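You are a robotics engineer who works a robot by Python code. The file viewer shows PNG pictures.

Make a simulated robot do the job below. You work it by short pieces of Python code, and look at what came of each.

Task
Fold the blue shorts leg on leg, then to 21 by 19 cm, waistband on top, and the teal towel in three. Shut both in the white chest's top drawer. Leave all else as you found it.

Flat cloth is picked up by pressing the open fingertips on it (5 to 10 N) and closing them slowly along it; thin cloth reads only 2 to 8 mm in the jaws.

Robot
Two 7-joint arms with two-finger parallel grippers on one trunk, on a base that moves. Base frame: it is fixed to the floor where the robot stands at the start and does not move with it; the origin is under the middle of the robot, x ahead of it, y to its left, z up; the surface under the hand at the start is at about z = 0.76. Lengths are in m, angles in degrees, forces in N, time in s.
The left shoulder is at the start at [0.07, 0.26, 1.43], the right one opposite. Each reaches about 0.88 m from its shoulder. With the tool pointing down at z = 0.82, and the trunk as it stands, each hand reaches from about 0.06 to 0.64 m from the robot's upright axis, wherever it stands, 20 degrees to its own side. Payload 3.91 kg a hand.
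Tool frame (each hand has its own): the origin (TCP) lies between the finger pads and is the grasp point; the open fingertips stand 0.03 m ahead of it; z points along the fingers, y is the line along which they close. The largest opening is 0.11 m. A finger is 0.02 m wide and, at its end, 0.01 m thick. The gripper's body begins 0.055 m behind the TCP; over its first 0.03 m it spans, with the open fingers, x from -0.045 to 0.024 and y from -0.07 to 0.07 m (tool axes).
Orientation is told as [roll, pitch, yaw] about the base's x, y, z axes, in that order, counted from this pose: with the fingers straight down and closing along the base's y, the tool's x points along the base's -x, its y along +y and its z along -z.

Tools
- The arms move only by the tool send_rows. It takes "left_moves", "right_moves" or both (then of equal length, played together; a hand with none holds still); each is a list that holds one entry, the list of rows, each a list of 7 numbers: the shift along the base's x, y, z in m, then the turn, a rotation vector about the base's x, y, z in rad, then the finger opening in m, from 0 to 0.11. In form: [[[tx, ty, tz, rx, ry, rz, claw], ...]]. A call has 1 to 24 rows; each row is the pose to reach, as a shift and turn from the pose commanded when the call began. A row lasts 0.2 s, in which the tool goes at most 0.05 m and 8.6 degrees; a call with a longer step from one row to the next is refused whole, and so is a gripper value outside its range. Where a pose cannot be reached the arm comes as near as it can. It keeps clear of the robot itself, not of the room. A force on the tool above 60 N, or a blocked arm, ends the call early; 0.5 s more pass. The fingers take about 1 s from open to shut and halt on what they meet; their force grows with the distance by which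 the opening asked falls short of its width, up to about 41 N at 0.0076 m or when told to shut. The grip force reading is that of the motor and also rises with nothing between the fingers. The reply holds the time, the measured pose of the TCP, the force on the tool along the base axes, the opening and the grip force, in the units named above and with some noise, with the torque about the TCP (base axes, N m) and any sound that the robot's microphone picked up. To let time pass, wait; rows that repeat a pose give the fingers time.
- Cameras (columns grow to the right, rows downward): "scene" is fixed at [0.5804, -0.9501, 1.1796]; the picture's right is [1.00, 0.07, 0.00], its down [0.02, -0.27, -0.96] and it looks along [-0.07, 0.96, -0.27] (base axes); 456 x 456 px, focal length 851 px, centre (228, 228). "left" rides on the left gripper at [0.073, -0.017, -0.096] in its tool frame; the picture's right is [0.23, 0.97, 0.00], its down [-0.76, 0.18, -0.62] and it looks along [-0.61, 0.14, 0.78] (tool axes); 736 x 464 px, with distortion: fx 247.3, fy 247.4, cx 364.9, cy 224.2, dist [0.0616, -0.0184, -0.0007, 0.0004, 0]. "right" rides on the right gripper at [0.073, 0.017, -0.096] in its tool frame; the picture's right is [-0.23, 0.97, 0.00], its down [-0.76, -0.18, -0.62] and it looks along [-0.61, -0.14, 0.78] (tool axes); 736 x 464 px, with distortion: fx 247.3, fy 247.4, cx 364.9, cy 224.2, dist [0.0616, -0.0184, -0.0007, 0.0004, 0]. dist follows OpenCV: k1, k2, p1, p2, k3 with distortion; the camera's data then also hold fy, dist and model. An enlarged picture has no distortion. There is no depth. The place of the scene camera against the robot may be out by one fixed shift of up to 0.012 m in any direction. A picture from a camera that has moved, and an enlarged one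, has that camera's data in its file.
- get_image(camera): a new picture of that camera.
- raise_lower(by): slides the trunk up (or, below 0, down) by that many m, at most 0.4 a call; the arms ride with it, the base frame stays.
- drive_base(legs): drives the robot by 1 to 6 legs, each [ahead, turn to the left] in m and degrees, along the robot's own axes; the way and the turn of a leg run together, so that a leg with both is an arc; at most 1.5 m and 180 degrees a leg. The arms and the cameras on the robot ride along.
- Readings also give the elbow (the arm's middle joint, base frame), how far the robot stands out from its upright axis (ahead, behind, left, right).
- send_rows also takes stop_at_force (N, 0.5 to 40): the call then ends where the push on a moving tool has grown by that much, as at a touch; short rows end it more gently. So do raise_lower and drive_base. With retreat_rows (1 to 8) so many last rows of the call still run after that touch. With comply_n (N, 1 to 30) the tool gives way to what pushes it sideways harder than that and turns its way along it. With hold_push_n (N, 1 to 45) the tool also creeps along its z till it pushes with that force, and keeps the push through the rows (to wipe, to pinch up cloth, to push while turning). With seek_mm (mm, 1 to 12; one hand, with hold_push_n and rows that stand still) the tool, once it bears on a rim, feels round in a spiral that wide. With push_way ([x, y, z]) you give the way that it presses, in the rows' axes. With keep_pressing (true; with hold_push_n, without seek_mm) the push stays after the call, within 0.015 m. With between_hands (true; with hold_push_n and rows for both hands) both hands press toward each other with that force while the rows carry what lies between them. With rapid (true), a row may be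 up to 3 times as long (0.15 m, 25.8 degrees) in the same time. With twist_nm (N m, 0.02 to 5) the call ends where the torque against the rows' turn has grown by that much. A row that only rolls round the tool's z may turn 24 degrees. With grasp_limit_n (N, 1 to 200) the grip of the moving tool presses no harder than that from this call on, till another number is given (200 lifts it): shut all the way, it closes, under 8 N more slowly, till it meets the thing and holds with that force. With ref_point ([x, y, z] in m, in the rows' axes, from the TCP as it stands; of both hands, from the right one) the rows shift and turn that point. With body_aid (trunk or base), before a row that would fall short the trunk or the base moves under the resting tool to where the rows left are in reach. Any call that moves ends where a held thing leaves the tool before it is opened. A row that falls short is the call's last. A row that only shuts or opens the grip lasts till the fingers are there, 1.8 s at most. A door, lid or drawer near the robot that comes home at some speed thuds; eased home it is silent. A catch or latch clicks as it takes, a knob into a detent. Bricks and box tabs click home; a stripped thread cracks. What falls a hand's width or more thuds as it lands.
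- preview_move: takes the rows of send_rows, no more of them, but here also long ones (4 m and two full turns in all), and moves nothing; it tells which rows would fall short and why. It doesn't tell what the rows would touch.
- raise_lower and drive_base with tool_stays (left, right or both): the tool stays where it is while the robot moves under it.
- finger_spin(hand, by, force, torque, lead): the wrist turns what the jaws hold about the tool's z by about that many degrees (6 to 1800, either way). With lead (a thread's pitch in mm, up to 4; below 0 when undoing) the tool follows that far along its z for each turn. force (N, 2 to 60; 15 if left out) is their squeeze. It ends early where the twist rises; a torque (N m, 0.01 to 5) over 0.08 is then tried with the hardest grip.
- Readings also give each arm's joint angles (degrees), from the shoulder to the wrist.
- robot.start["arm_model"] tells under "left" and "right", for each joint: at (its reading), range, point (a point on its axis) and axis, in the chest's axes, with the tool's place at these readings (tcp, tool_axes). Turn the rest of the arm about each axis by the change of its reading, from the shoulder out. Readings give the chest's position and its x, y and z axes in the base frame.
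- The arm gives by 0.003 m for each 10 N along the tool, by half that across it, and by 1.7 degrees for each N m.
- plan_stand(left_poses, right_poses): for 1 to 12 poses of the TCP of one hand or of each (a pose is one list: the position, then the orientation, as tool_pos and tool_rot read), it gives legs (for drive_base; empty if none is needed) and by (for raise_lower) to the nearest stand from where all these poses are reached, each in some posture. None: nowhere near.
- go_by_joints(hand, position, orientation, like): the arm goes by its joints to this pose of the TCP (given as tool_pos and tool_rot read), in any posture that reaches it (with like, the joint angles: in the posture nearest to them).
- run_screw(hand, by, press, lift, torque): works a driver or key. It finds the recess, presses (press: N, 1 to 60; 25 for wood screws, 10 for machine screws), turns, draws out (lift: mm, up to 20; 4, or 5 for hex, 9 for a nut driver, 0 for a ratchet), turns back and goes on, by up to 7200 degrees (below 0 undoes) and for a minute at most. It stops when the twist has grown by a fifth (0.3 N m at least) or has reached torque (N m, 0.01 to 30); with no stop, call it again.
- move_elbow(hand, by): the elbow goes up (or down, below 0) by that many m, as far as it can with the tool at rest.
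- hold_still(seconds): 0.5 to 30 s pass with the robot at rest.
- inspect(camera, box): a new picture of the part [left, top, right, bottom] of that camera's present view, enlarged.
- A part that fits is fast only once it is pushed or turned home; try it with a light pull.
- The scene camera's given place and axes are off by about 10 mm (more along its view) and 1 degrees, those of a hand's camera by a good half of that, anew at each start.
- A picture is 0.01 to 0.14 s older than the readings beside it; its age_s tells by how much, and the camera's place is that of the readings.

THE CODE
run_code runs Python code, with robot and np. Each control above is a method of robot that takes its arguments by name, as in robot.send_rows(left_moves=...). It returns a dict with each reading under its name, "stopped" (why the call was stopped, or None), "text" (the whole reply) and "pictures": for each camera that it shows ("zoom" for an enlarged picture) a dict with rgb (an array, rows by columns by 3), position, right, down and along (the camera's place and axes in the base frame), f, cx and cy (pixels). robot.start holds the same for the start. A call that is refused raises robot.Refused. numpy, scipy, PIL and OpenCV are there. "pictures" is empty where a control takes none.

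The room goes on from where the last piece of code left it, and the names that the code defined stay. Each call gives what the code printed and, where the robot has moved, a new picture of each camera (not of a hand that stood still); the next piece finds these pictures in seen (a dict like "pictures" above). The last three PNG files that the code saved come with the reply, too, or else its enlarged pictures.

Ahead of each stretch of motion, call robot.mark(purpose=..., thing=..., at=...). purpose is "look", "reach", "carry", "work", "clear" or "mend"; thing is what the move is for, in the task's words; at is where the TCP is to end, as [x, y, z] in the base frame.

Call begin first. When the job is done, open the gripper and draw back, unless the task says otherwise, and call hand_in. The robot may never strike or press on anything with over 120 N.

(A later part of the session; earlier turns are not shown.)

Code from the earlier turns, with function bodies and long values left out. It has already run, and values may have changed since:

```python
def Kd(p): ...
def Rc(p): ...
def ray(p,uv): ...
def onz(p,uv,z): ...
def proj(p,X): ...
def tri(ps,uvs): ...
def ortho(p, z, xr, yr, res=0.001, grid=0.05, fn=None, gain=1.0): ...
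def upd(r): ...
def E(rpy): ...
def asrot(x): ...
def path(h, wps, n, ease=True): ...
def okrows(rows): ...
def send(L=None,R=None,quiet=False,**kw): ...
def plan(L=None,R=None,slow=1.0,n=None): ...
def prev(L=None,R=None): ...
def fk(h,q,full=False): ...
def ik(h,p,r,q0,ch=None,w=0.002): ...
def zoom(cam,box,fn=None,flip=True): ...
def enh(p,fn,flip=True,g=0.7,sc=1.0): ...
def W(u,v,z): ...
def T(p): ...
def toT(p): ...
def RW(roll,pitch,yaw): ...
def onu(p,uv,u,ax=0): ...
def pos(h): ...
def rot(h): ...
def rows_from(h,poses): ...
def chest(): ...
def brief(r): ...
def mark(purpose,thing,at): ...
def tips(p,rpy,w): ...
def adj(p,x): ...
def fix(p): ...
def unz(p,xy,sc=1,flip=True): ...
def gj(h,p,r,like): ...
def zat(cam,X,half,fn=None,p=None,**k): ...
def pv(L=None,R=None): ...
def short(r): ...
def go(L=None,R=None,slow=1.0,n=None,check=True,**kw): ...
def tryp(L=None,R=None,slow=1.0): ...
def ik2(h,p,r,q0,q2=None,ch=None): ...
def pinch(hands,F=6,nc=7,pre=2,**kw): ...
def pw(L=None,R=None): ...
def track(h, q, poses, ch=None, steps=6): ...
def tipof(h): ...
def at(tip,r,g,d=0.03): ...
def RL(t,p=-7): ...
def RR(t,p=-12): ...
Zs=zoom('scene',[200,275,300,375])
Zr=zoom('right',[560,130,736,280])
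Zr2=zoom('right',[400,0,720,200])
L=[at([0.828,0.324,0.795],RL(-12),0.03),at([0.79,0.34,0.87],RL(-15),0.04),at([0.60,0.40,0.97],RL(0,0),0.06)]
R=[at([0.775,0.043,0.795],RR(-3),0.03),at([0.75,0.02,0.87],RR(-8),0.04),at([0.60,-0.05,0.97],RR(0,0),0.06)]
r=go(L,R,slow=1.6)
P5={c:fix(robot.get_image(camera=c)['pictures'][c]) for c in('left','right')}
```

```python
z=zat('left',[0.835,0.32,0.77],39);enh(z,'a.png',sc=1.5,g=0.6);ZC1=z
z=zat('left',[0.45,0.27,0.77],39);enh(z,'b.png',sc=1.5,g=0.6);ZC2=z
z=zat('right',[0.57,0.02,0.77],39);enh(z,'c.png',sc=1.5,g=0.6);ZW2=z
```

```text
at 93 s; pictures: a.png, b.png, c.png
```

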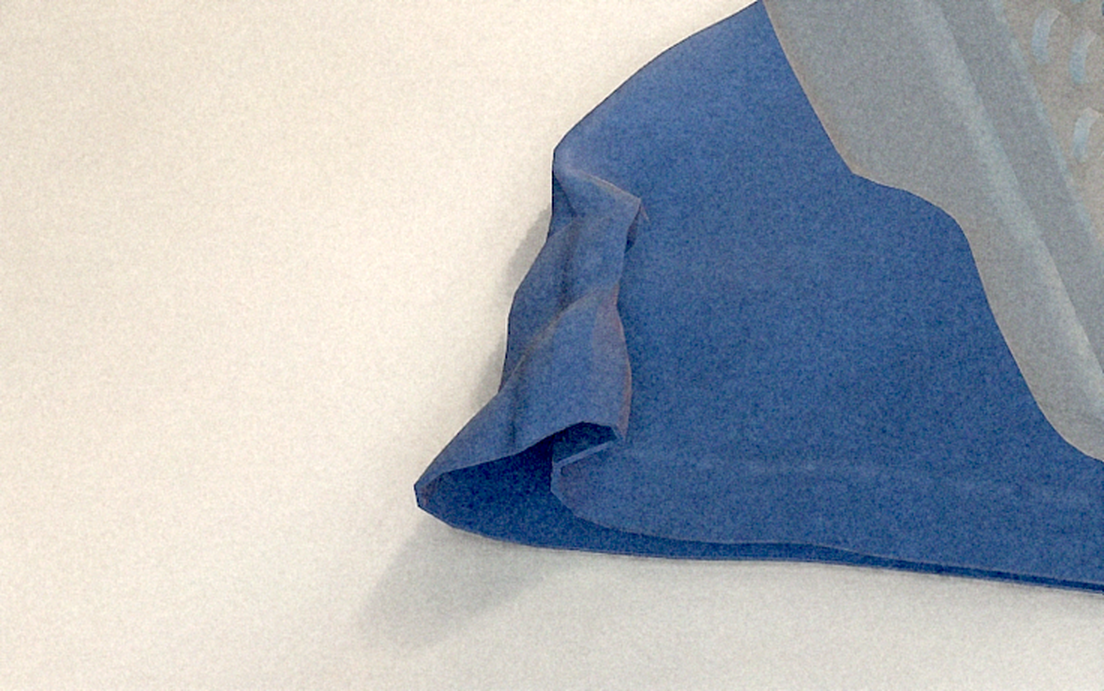

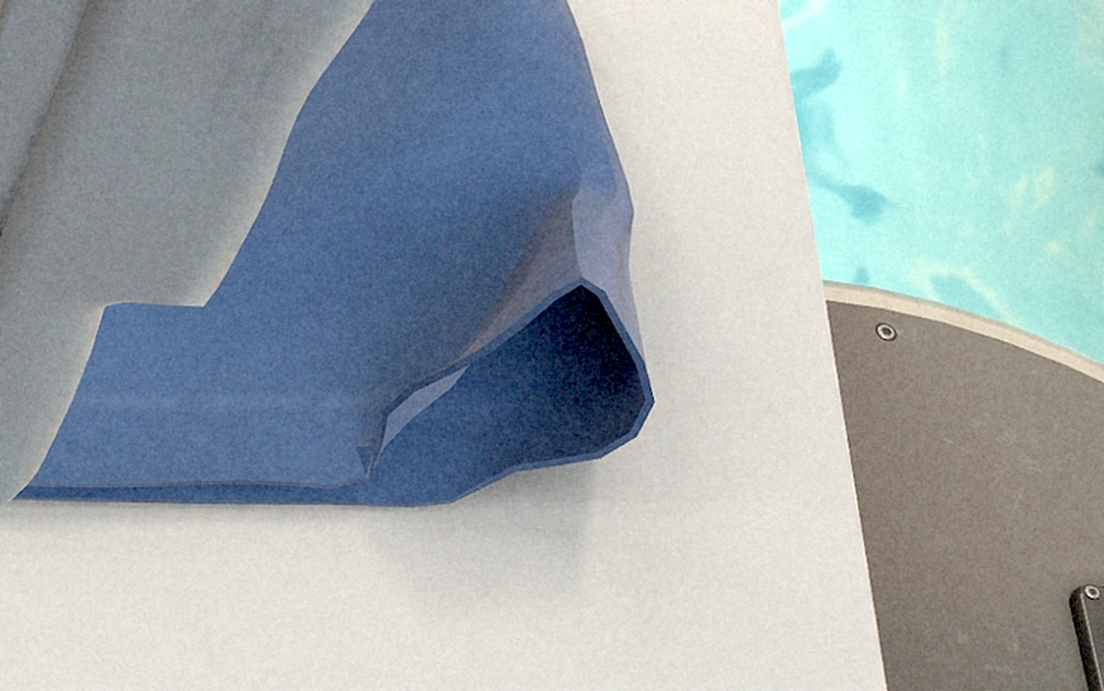

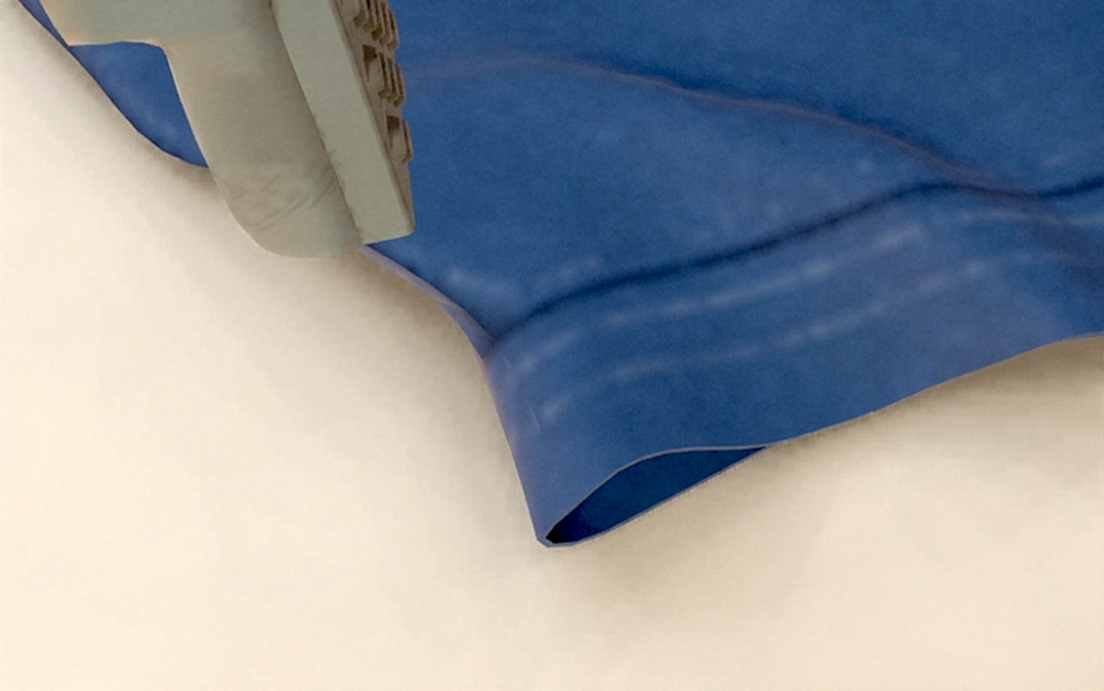

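```python
rw=[0,-25,0]
L=[at([0.72,0.345,0.87],[0,-18,-30],0.025),at([0.775,0.322,0.785],rw,0.025)]
R=[at([0.578,0.005,0.86],RR(0,0),0.04)]
tryp(L+[at([0.878,0.33,0.765],rw,0.025)],R)
mark('reach','blue shorts',at([0.775,0.322,0.765],rw,0)[0])
r=go(L,R,slow=1.2)
p=pos('left');r=send([(p-[0,0,0.003*i],rw,0.025) for i in range(1,11)],stop_at_force=2.5);print(tipof('left'))
```

```text
17 every row is in reach
t=96.4 stop=None
  left p=[0.762 0.322 0.812] r=[ -0.1 -24.9  -0.1] F=[ 0.4 -0.4  0.3] w=0.0249 gf=0.0 q=[  76   20 -108   71  -47  -24  137]
  right p=[0.578 0.006 0.89 ] r=[-0.   0.1 90.1] F=[0.1 0.1 0.1] w=0.04 gf=0.0 q=[  92   15 -115  103  -65   -4   87]
t=98.5 stop=stopped in row 8 (left hand): the force on the tool changed by as much as was asked; the commanded pose now lies on the row's line, as far along as the tool got
  left p=[0.762 0.322 0.795] r=[ -0.1 -24.9  -0.2] F=[0.7 0.3 1.2] w=0.0249 gf=0.1 q=[  74   20 -108   68  -45  -24  135]
  right p=[0.578 0.005 0.89 ] r=[ 0.1  0.1 90.1] F=[ 0.   0.5 -0.1] w=0.04 gf=0.0 q=[  92   15 -115  103  -65   -4   87]
[0.775 0.321 0.767]
at 99 s; pictures: scene, right, left
```

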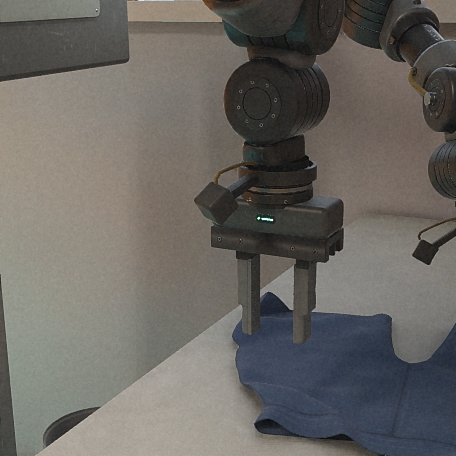

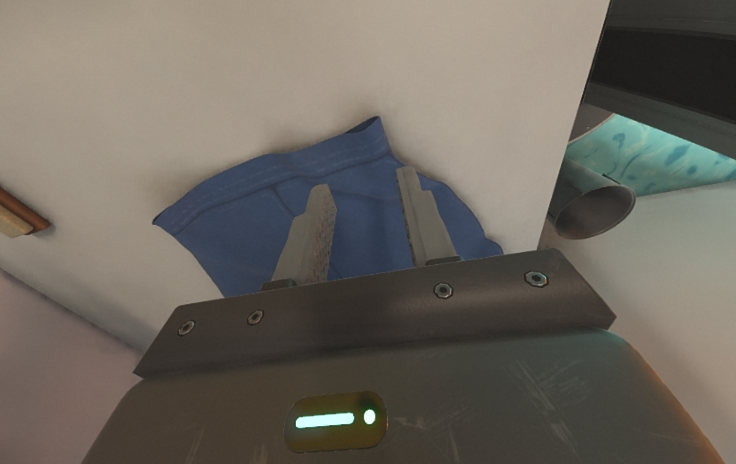

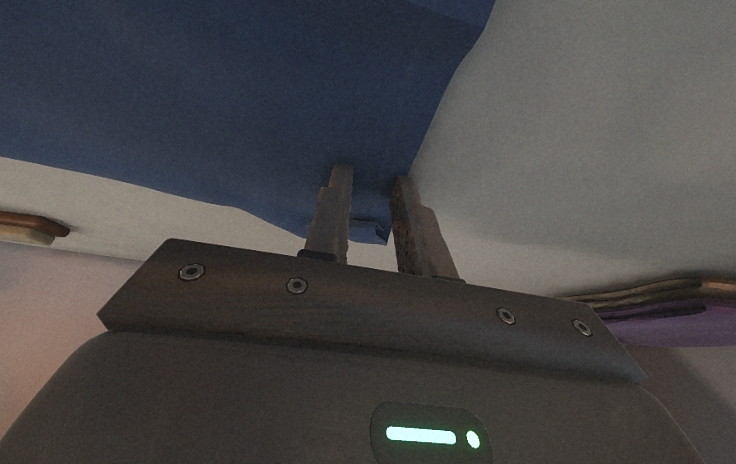

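```python
mark('work','blue shorts',at([0.878,0.326,0.769],rw,0)[0])
L=[at([0.785,0.322,0.7705],rw,0.025),at([0.84,0.324,0.7705],rw,0.025),at([0.88,0.326,0.769],rw,0.025)]
r=go(L,None,n=10)
L=[at([0.875,0.326,0.81],rw,0.025),at([0.78,0.33,0.86],[0,-20,-10],0.04)]
mark('clear','blue shorts',L[-1][0])
r=go(L,None,slow=1.5)
z=zat('left',[0.84,0.32,0.77],60);enh(z,'a.png',sc=1.5,g=0.6)
```

```text
t=101.0 stop=None
  left p=[0.867 0.327 0.796] r=[ -0.4 -25.1   0.4] F=[ 0.6 -0.3  0.4] w=0.0249 gf=0.1 q=[  71   -5 -145   12  -30   24  144]
  right p=[0.578 0.006 0.89 ] r=[ 0.1  0.1 90.1] F=[0.2 0.2 0. ] w=0.04 gf=0.1 q=[  92   15 -115  103  -65   -4   87]
t=102.6 stop=None
  left p=[0.77  0.331 0.888] r=[  0.3 -20.2 -10.1] F=[ 0.6 -0.2  0.2] w=0.0399 gf=0.0 q=[  89   22 -115   75  -50   -9  134]
  right p=[0.579 0.005 0.889] r=[ 0.1  0.1 90.1] F=[ 0.   0.2 -0.2] w=0.04 gf=0.0 q=[  92   15 -115  103  -65   -4   87]
at 103 s; pictures: scene, left, a.png
```

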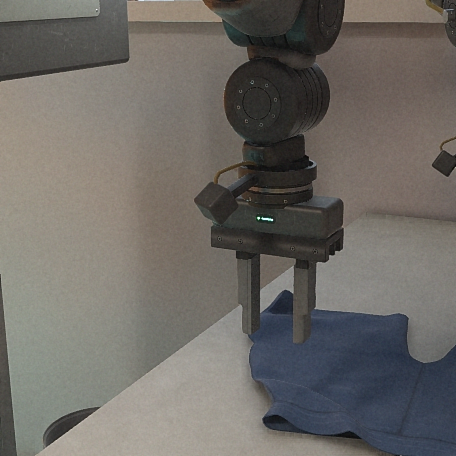

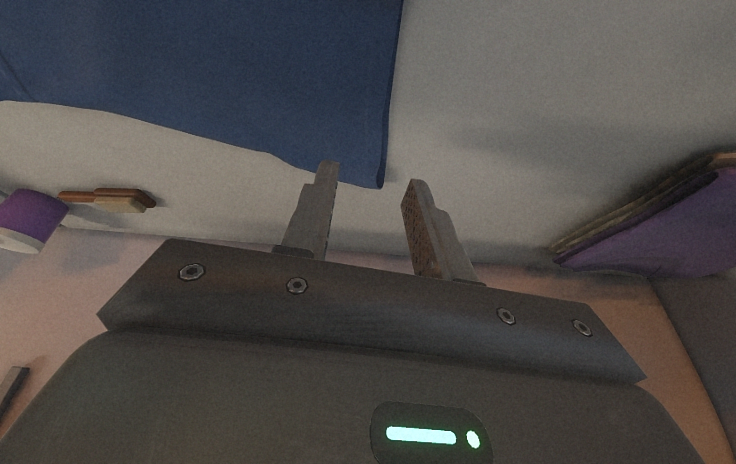

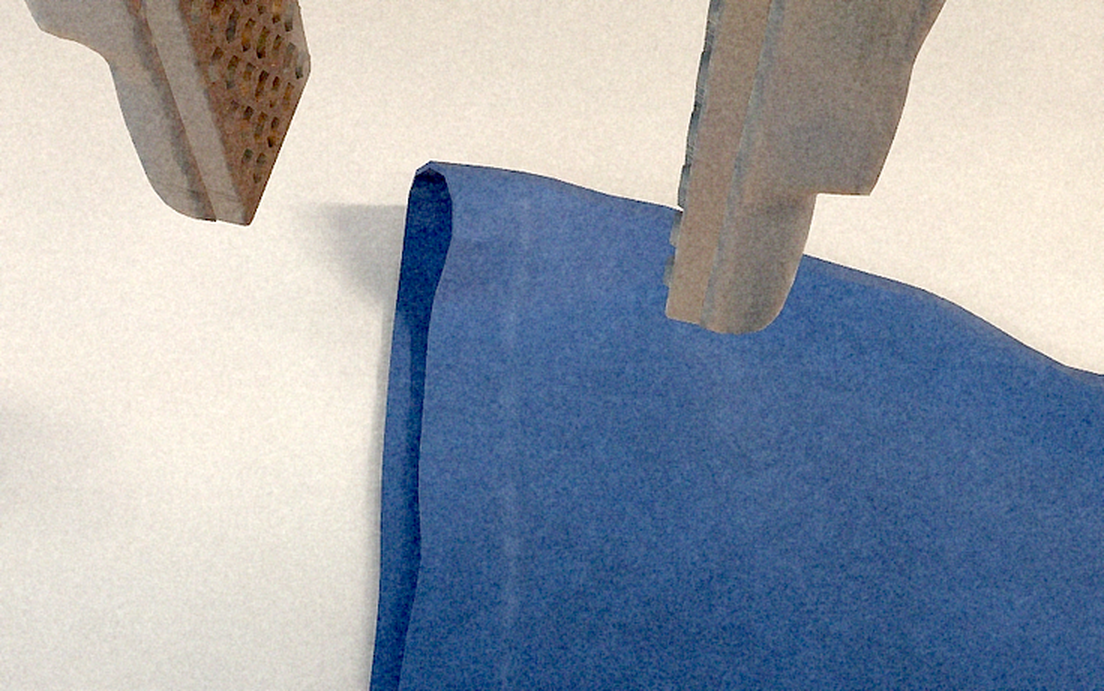

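```python
P6=fix(seen['left'])
L=[at([0.475,0.30,0.87],RL(0,0),0.05)]
mark('reach','blue shorts',[0.47,0.28,0.80])
r=go(L,None,slow=1.1)
P7={c:fix(robot.get_image(camera=c)['pictures'][c]) for c in('left','right','scene')}
Zl=zat('left',[0.47,0.27,0.775],50);enh(Zl,'a.png',sc=1.5,g=0.6)
Zs=zoom('scene',[240,275,330,365]);enh(Zs,'b.png',False,sc=2,g=0.6)
ortho(P7['right'],0.77,(0.42,0.90),(-0.08,0.36),0.0005,0.02,'c.png',1.4);
```

```text
t=105.6 stop=None
  left p=[0.474 0.3   0.899] r=[  0.1   0.3 -90.1] F=[ 0.2 -0.2  0.7] w=0.0489 gf=0.0 q=[  97   19 -125  129  -60  -14  103]
  right p=[0.578 0.006 0.89 ] r=[ 0.1  0.1 90.1] F=[0.2 0.4 0.2] w=0.04 gf=0.1 q=[  92   15 -115  103  -65   -4   87]
at 106 s; pictures: scene, left, a.png, b.png, c.png
```

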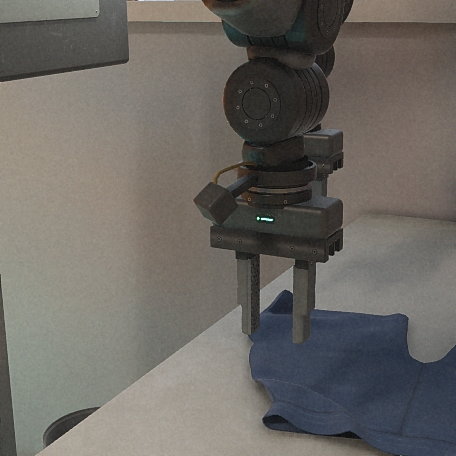

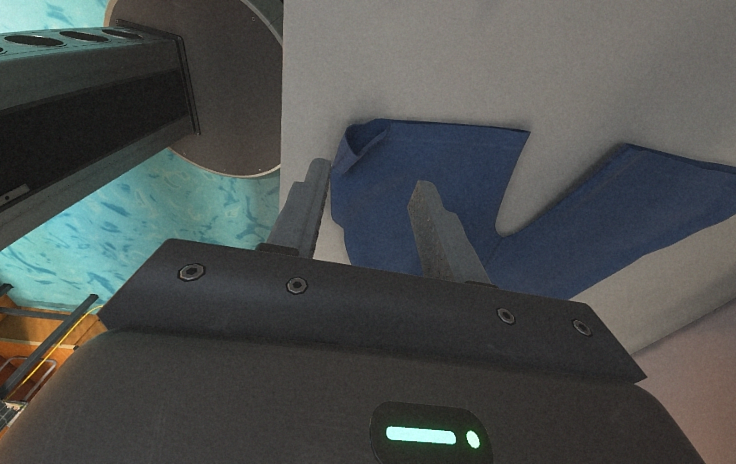

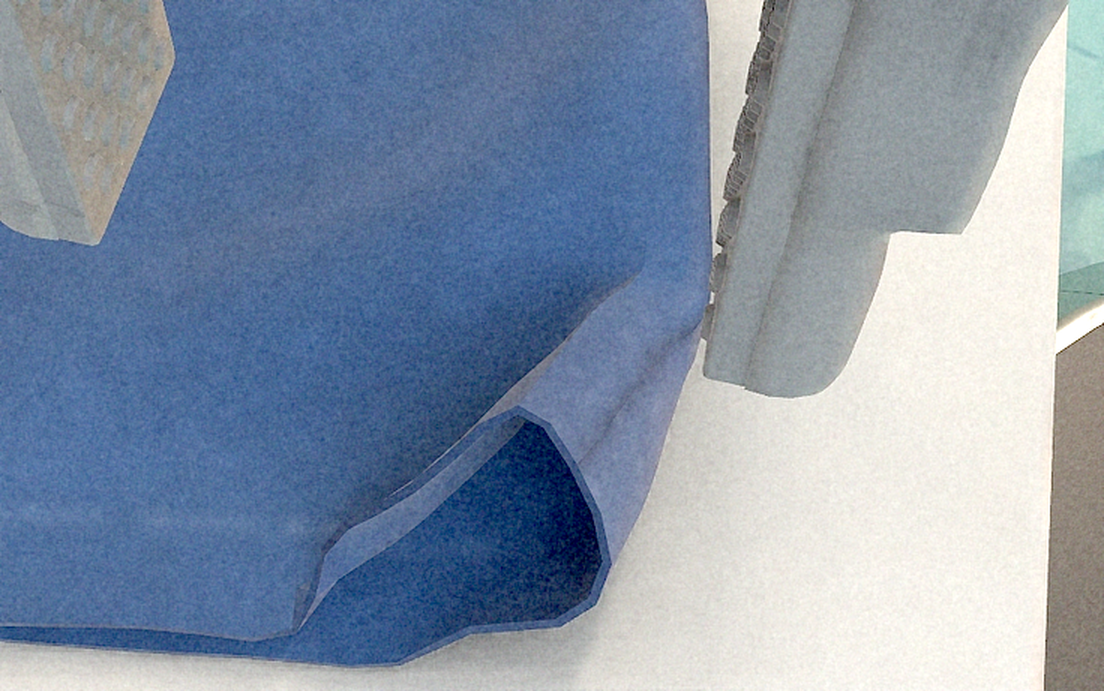

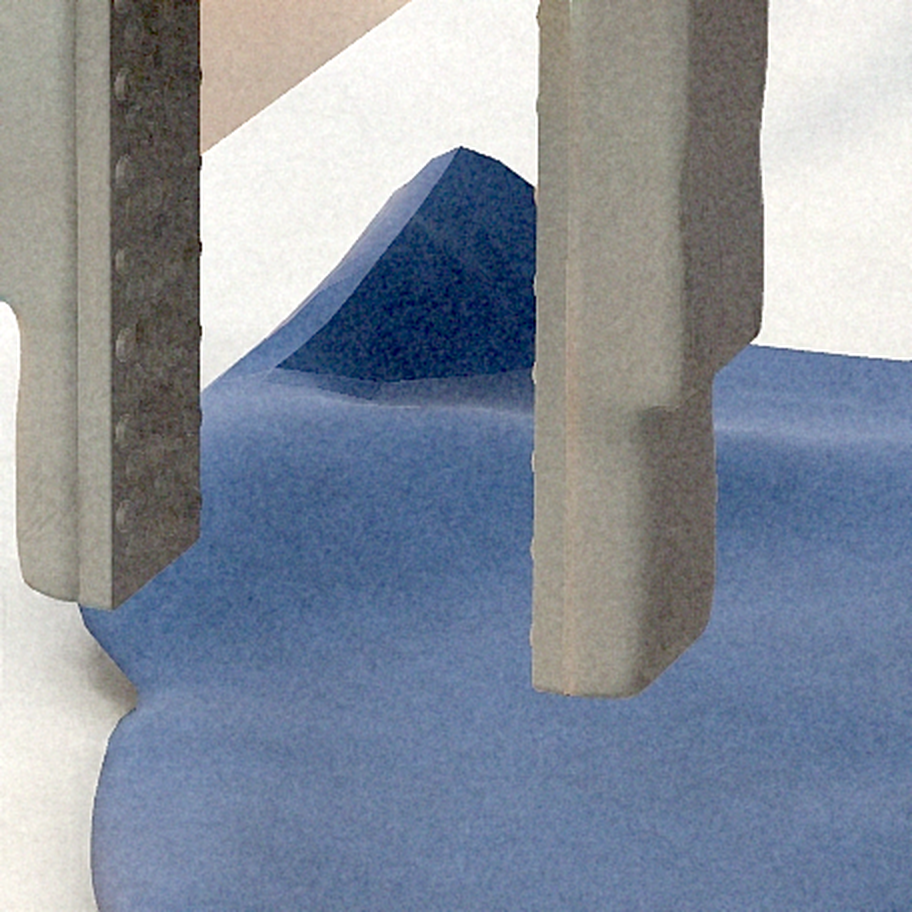

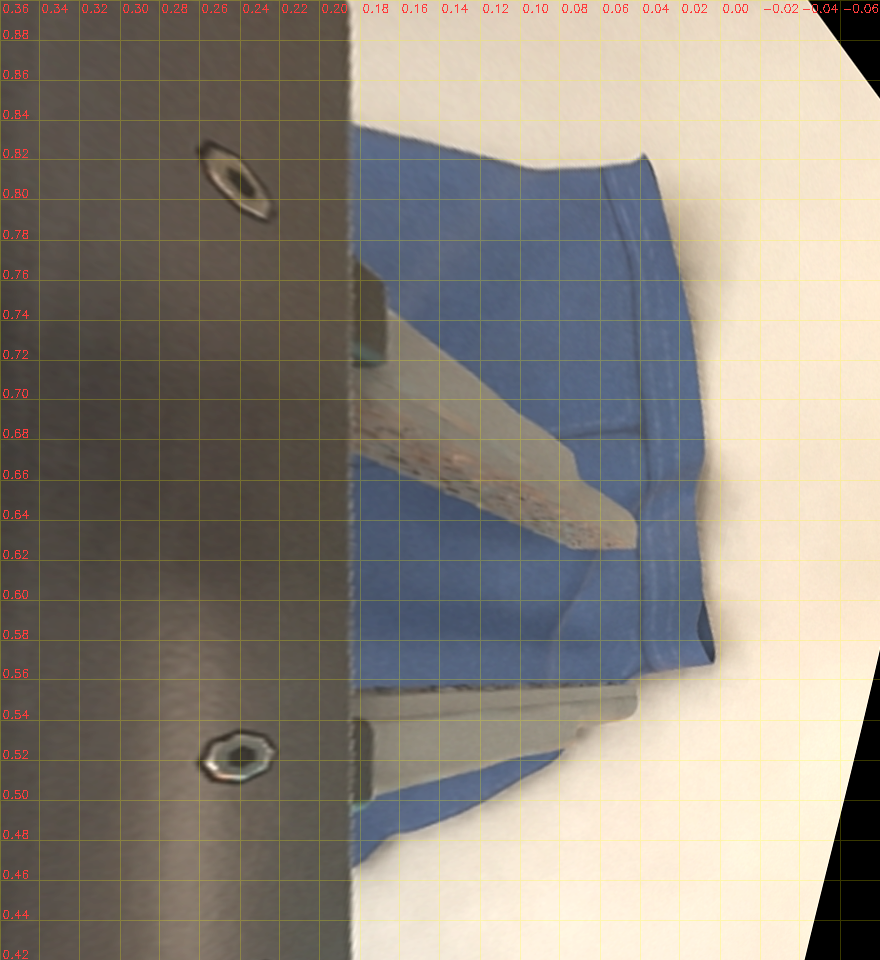

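```python
ps,pl=fix(Zs),fix(Zl)
print('apex',tri([ps,pl],[unz(Zs,(460,148),2,False),unz(Zl,(520,408),1.5)]))
print('root',tri([ps,pl],[unz(Zs,(272,370),2,False),unz(Zl,(640,277),1.5)]))
print(onz(pl,unz(Zl,[(300,632),(400,665),(560,627),(710,250),(705,50)],1.5),0.765),onz(pl,unz(Zl,[(608,565)],1.5),0.775))
print('crotch etc',onz(P7['left'],[(497,234),(529,131),(626,144)],0.765))
print('C1',onz(P6,[(380,188),(280,157),(120,116)],0.765))
ortho(P7['left'],0.765,(0.40,0.90),(0.08,0.42),0.0005,0.02,'c.png',1.6);
```

```text
apex (array([0.469, 0.287, 0.794]), [0.0015919816341320937, 0.0015919816341321879])
root (array([0.458, 0.256, 0.773]), [0.0020499754872898074, 0.002049975487289785])
[[0.494 0.312 0.765]
 [0.48  0.313 0.765]
 [0.462 0.304 0.765]
 [0.45  0.246 0.765]
 [0.456 0.21  0.765]] [[0.457 0.298 0.775]]
crotch etc [[0.657 0.217 0.765]
 [0.618 0.332 0.765]
 [0.71  0.339 0.765]]
C1 [[0.889 0.345 0.765]
 [0.854 0.238 0.765]
 [0.822 0.104 0.765]]
at 106 s; pictures: c.png
```

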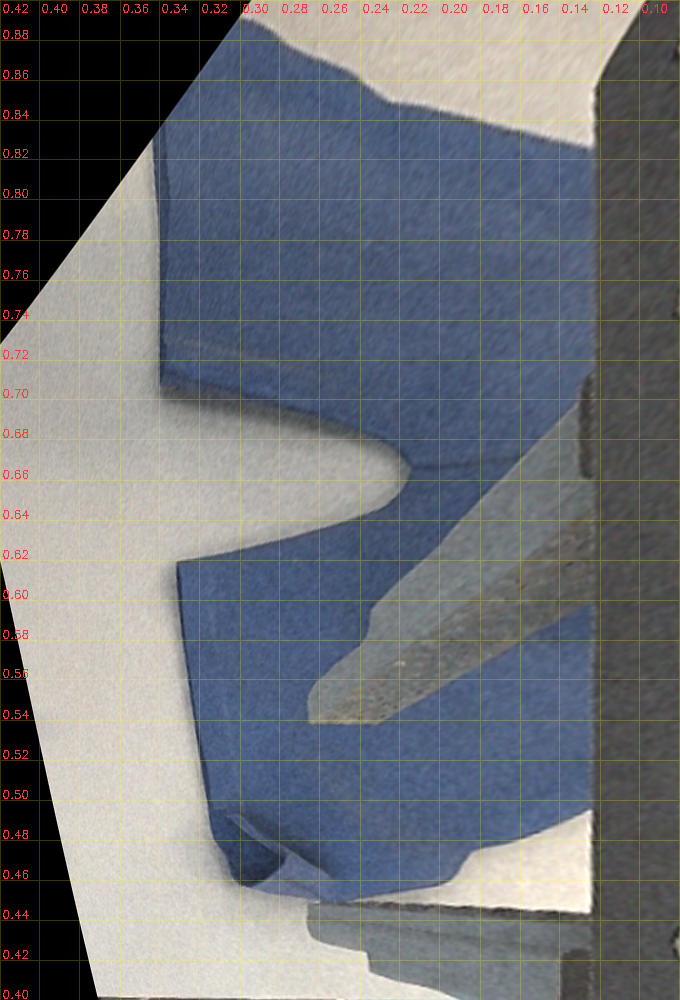

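```python
rl=E([0,0,-118])
L=[at([0.470,0.288,0.81],rl,0.05),at([0.470,0.286,0.771],rl,0.05)]
R=[at([0.578,0.016,0.81],RR(-7,0),0.04),at([0.581,0.017,0.772],RR(-7,0),0.04)]
mark('reach','blue shorts',L[-1][0])
r=go(L,R,n=7)
Zl=zat('left',tipof('left'),90);enh(Zl,'a.png',sc=1.2,g=0.6)
Zr=zat('right',tipof('right'),90);enh(Zr,'b.png',sc=1.2,g=0.6)
```

```text
t=107.4 stop=None
  left p=[0.471 0.286 0.801] r=[   0.     0.2 -117.9] F=[-0.1  0.5  0.2] w=0.0489 gf=0.0 q=[  82   17 -126  116  -58  -23   66]
  right p=[0.577 0.017 0.802] r=[-6.9  0.  90.1] F=[0. 0. 0.] w=0.04 gf=0.1 q=[  81   12 -119   97  -59  -19   84]
at 107 s; pictures: scene, right, left, a.png, b.png
```

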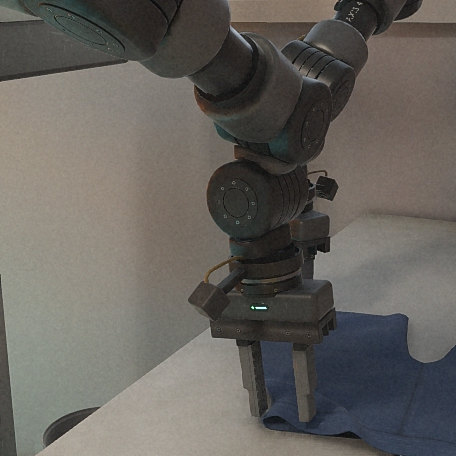

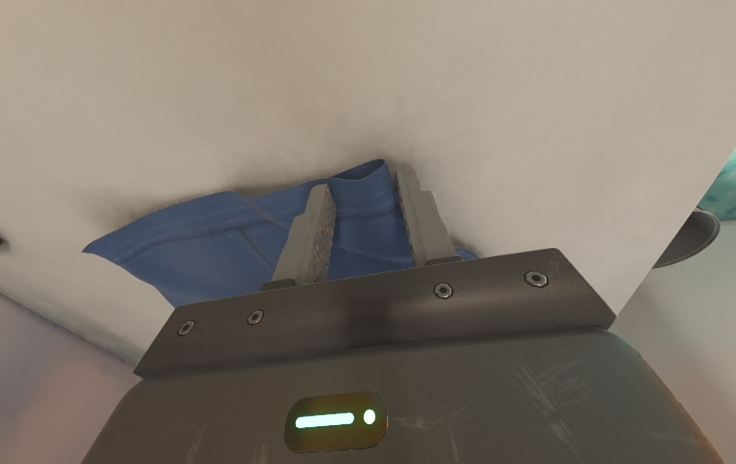

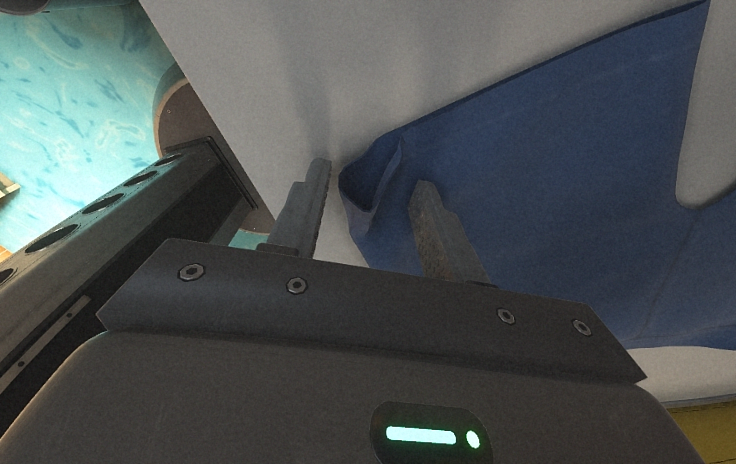

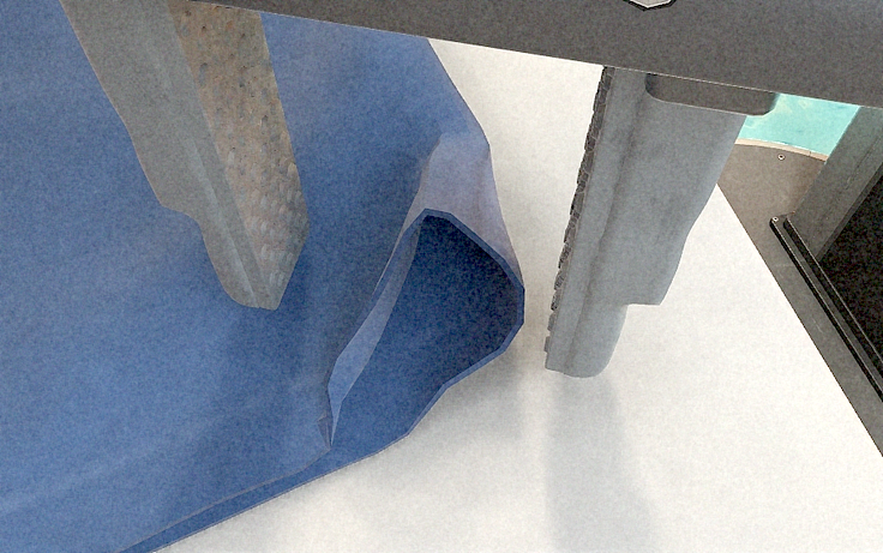

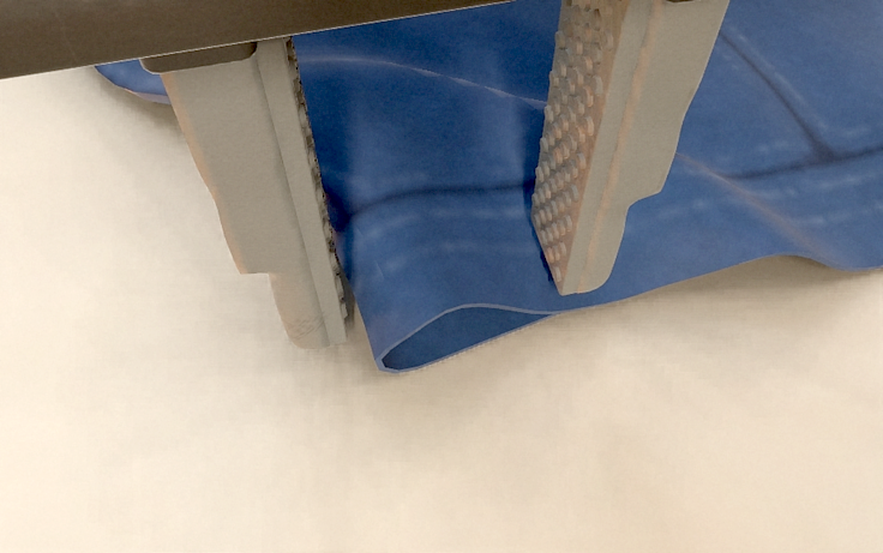

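```python
mark('work','blue shorts',pos('right')-[0,0,0.008])
pinch(['right'],F=5,nc=6)
mark('work','blue shorts',pos('left'))
r=send([(pos('left')-[0,0,0.003],rot('left'),x) for x in(0.04,0.03,0.02,0.01,0.0,0.0)],None)
print(tipof('left'),tipof('right'),np.linalg.norm(tipof('left')-tipof('right')))
Zl=zat('left',tipof('left'),90);enh(Zl,'a.png',sc=1.2,g=0.6)
Zr=zat('right',tipof('right'),90);enh(Zr,'b.png',sc=1.2,g=0.6)
```

```text
t=110.3 stop=None
  left p=[0.47  0.287 0.801] r=[   0.1    0.2 -117.8] F=[0.  0.5 0.2] w=0.0489 gf=0.1 q=[  82   17 -126  116  -58  -23   66]
  right p=[0.579 0.017 0.794] r=[-7.2 -0.2 90.1] F=[0.3 1.  5.8] w=0.0029 gf=40.6 q=[  80   12 -120   96  -58  -20   82]
t=116.9 stop=None
  left p=[0.47  0.286 0.798] r=[   0.    -0.1 -117.8] F=[0.5 0.1 0.4] w=0.003 gf=13.5 q=[  82   17 -126  116  -57  -23   66]
  right p=[0.579 0.017 0.794] r=[-7.2 -0.2 90.1] F=[0.4 1.2 5.4] w=0.0029 gf=40.1 q=[  80   12 -120   96  -58  -20   82]
[0.47  0.286 0.768] [0.583 0.017 0.764] 0.2914467703386165
at 117 s; pictures: scene, right, left, a.png, b.png
```

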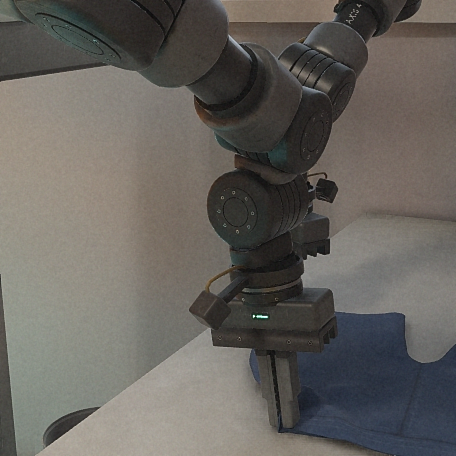

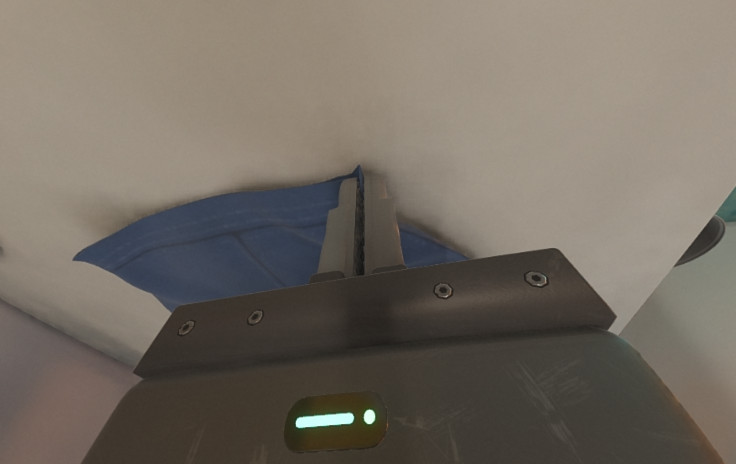

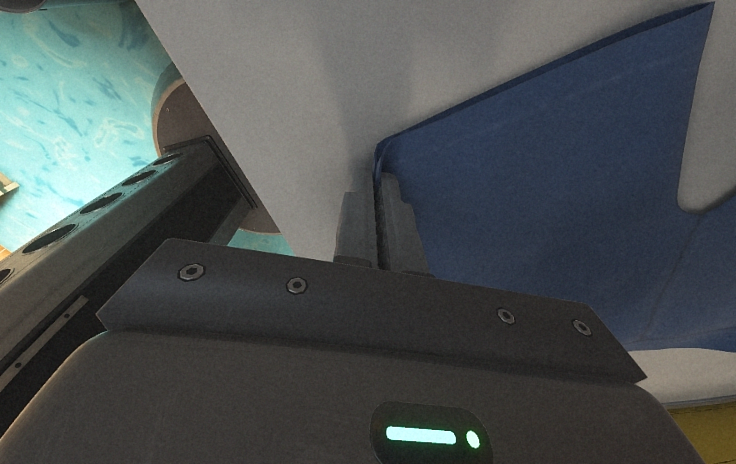

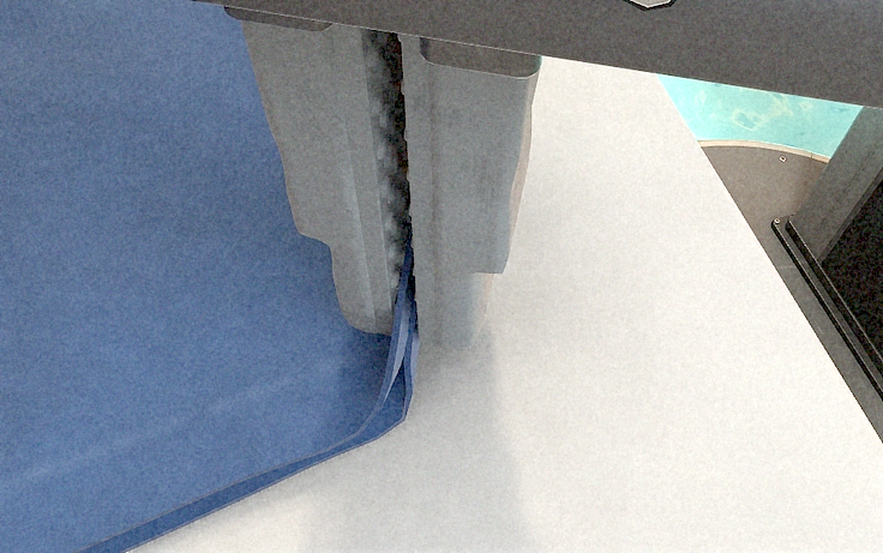

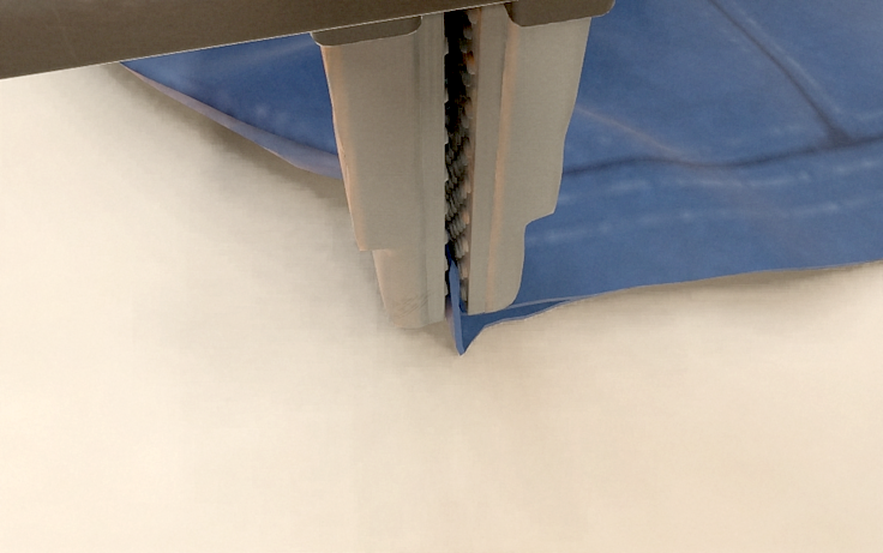

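```python
L=[at([0.455,0.288,0.82],[0,0,-112],0),at([0.365,0.288,0.89],[0,0,-105],0)]
R=[at([0.565,0.014,0.795],RR(-10,0),0),at([0.46,0.012,0.832],RR(-15,0),0)]
for a,b in zip(L,R): print(np.linalg.norm((a[0]+asrot(a[1]).apply([0,0,-.03]))-(b[0]+b[1].apply([0,0,-.03]))))
mark('work','blue shorts',L[-1][0])
r=go(L[:1],R[:1],n=4)
r=upd(robot.raise_lower(by=0.165,tool_stays='both'));brief(r)
r=go(L[1:],R[1:],n=9)
P8={c:fix(robot.get_image(camera=c)['pictures'][c]) for c in('left','right','scene')}
for c,f in(('left','a.png'),('right','b.png'),('scene','c.png')): ortho(P8[c],0.765,(0.38,0.86),(-0.06,0.42),0.0006,0.02,f,1.4)
```

```text
0.296312335214044
0.29759872311554025
t=118.2 stop=None
  left p=[0.455 0.288 0.85 ] r=[   0.     0.2 -112.3] F=[ 0.7 -0.5 -0.5] w=0.003 gf=13.2 q=[  88   17 -124  126  -62  -21   81]
  right p=[0.56  0.014 0.823] r=[-9.9  0.3 90.1] F=[-0.3  0.6 -0.3] w=0.0029 gf=41.1 q=[  83   13 -119  105  -63  -24   91]
t=121.2 stop=None
  left p=[0.455 0.287 0.85 ] r=[  -0.1    0.2 -112.3] F=[ 0.2  0.2 -0.4] w=0.003 gf=13.4 q=[  68   16 -130   99  -47  -28   58]
  right p=[0.559 0.014 0.822] r=[-9.8  0.3 90.1] F=[0.2 0.7 0.1] w=0.0029 gf=41.7 q=[  65    8 -127   78  -43  -26   70]
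t=123.4 stop=None
  left p=[0.365 0.288 0.921] r=[   0.    -0.2 -105.1] F=[ 0.4 -0.5 -0.3] w=0.0029 gf=13.5 q=[  68   16 -127  123  -64  -41   90]
  right p=[0.452 0.012 0.862] r=[-15.   -0.3  89.6] F=[ 0.   0.4 -0.1] w=0.0029 gf=41.2 q=[  62   12 -124  104  -56  -51   90]
at 124 s; pictures: scene, right, left, a.png, b.png, c.png
```

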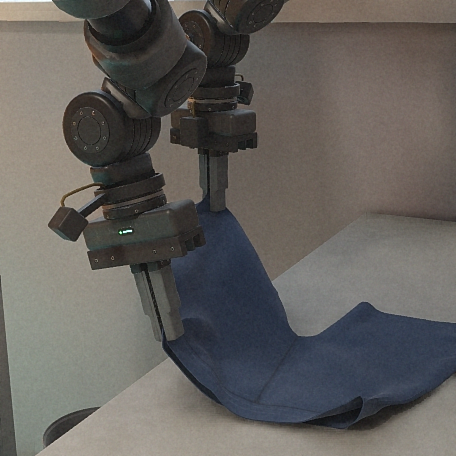

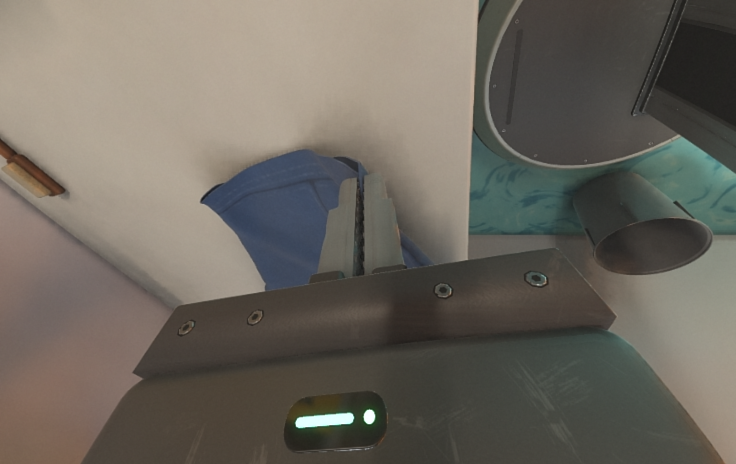

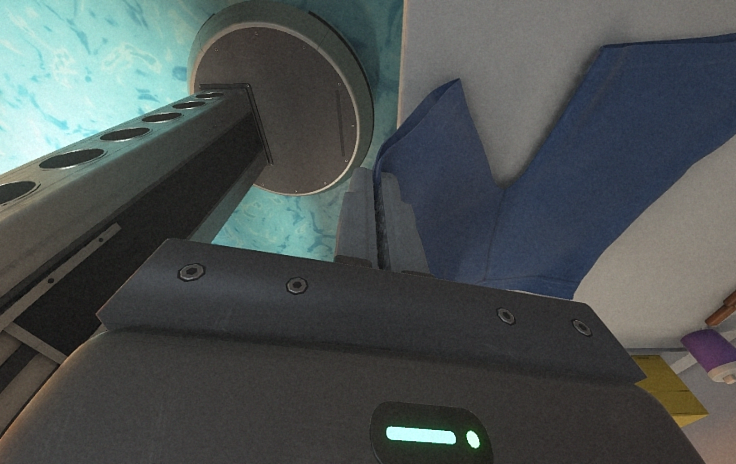

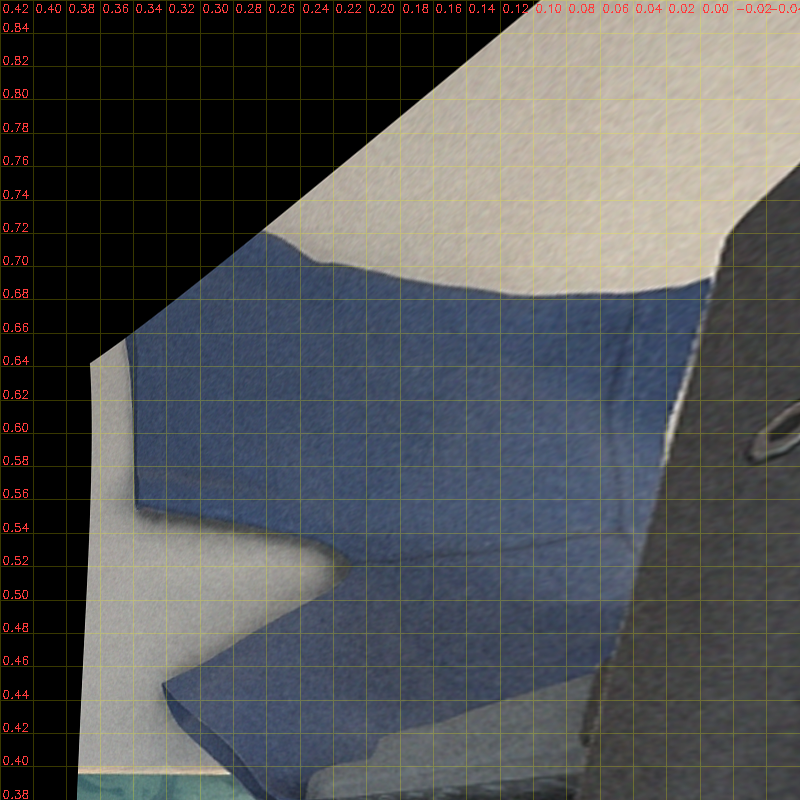

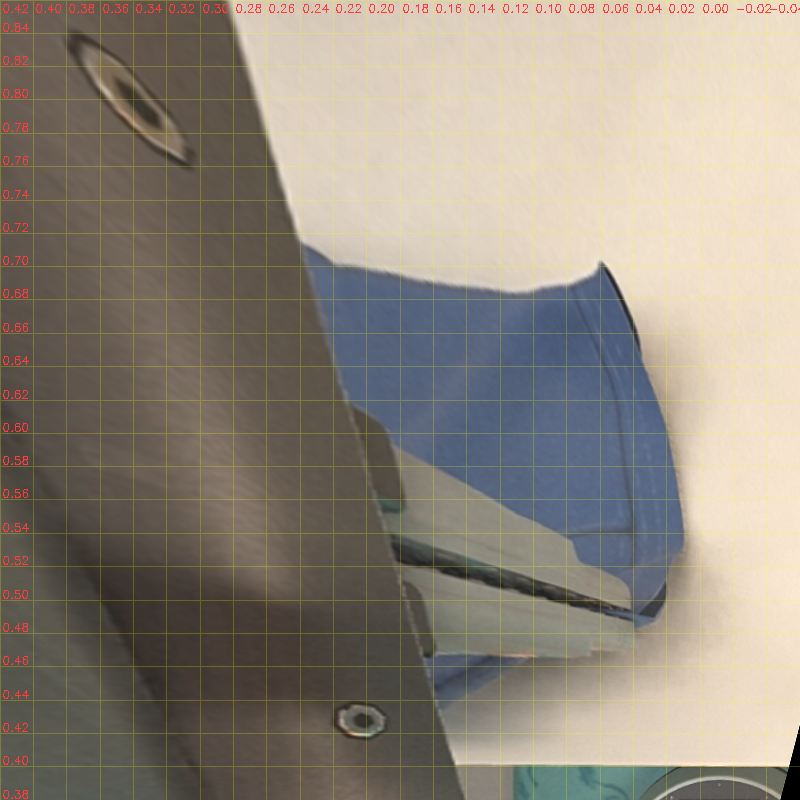

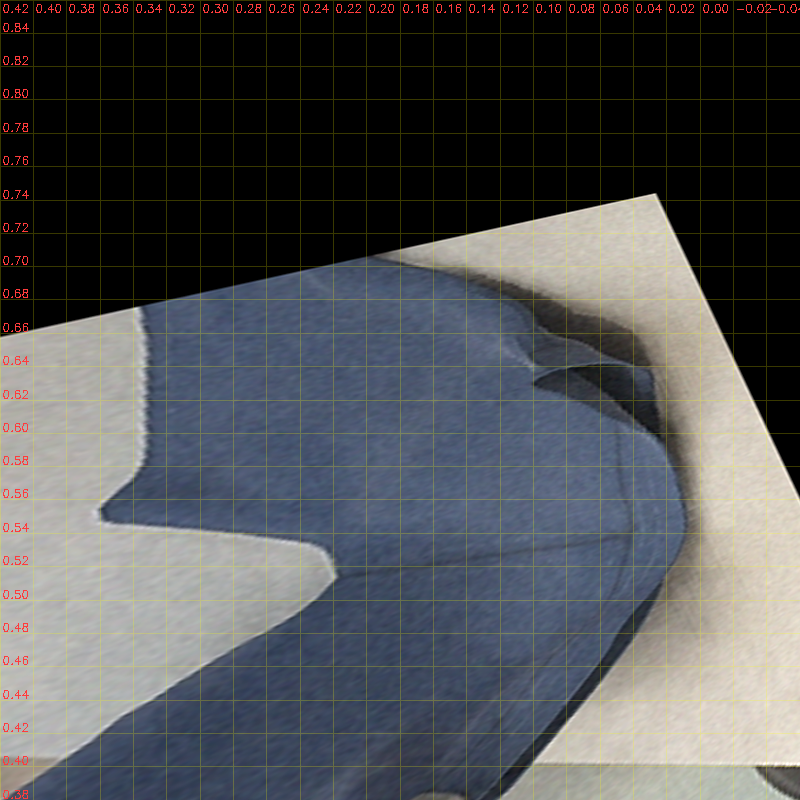

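```python
def RLy(t,y): return E([0,t,0])*E([0,0,y])
L=[at([0.45,0.30,0.925],RLy(0,-98),0),at([0.54,0.312,0.925],RLy(3,-90),0)]
R=[at([0.505,0.018,0.85],RR(-5,0),0),at([0.56,0.027,0.852],RR(5,0),0)]
L2=[at([0.635,0.323,0.875],RLy(8,-82),0),at([0.69,0.329,0.815],RLy(12,-76),0)]
R2=[at([0.612,0.037,0.832],RR(15,0),0),at([0.638,0.043,0.805],RR(22,0),0)]
tp=lambda a:a[0]+asrot(a[1]).apply([0,0,-.03])
print([round(np.linalg.norm(tp(a)-tp(b)),3) for a,b in zip(L+L2,R+R2)])
mark('work','blue shorts',L2[-1][0])
r=go(L,R,n=8)
r=upd(robot.raise_lower(by=-0.13,tool_stays='both'))
r=go(L2,R2,n=10)
P9={c:fix(robot.get_image(camera=c)['pictures'][c]) for c in('left','right','scene')}
for c,f in(('left','a.png'),('right','b.png')): ortho(P9[c],0.768,(0.44,0.82),(-0.04,0.42),0.0005,0.02,f,1.5)
```

```text
[np.float64(0.297), np.float64(0.295), np.float64(0.29), np.float64(0.291)]
t=125.8 stop=None
  left p=[0.541 0.312 0.955] r=[ -2.8   0.1 -89.7] F=[ 0.1  0.  -0.2] w=0.0029 gf=13.2 q=[  79   23 -118  100  -61  -13   76]
  right p=[0.563 0.026 0.882] r=[ 4.9 -0.1 90.2] F=[ 0.2  1.1 -0.5] w=0.0029 gf=40.9 q=[  69    8 -116   76  -58   -8   69]
t=131.0 stop=None
  left p=[0.696 0.329 0.844] r=[-11.8   2.8 -76.4] F=[-0.7  0.4  0.5] w=0.0029 gf=13.0 q=[  80    5 -125   44  -66   27   57]
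  right p=[0.649 0.043 0.833] r=[21.8  0.  89.9] F=[-0.   0.6 -0.4] w=0.0029 gf=40.9 q=[  76  -14 -139   28  -69   47   48]
at 131 s; pictures: scene, right, left, a.png, b.png
```

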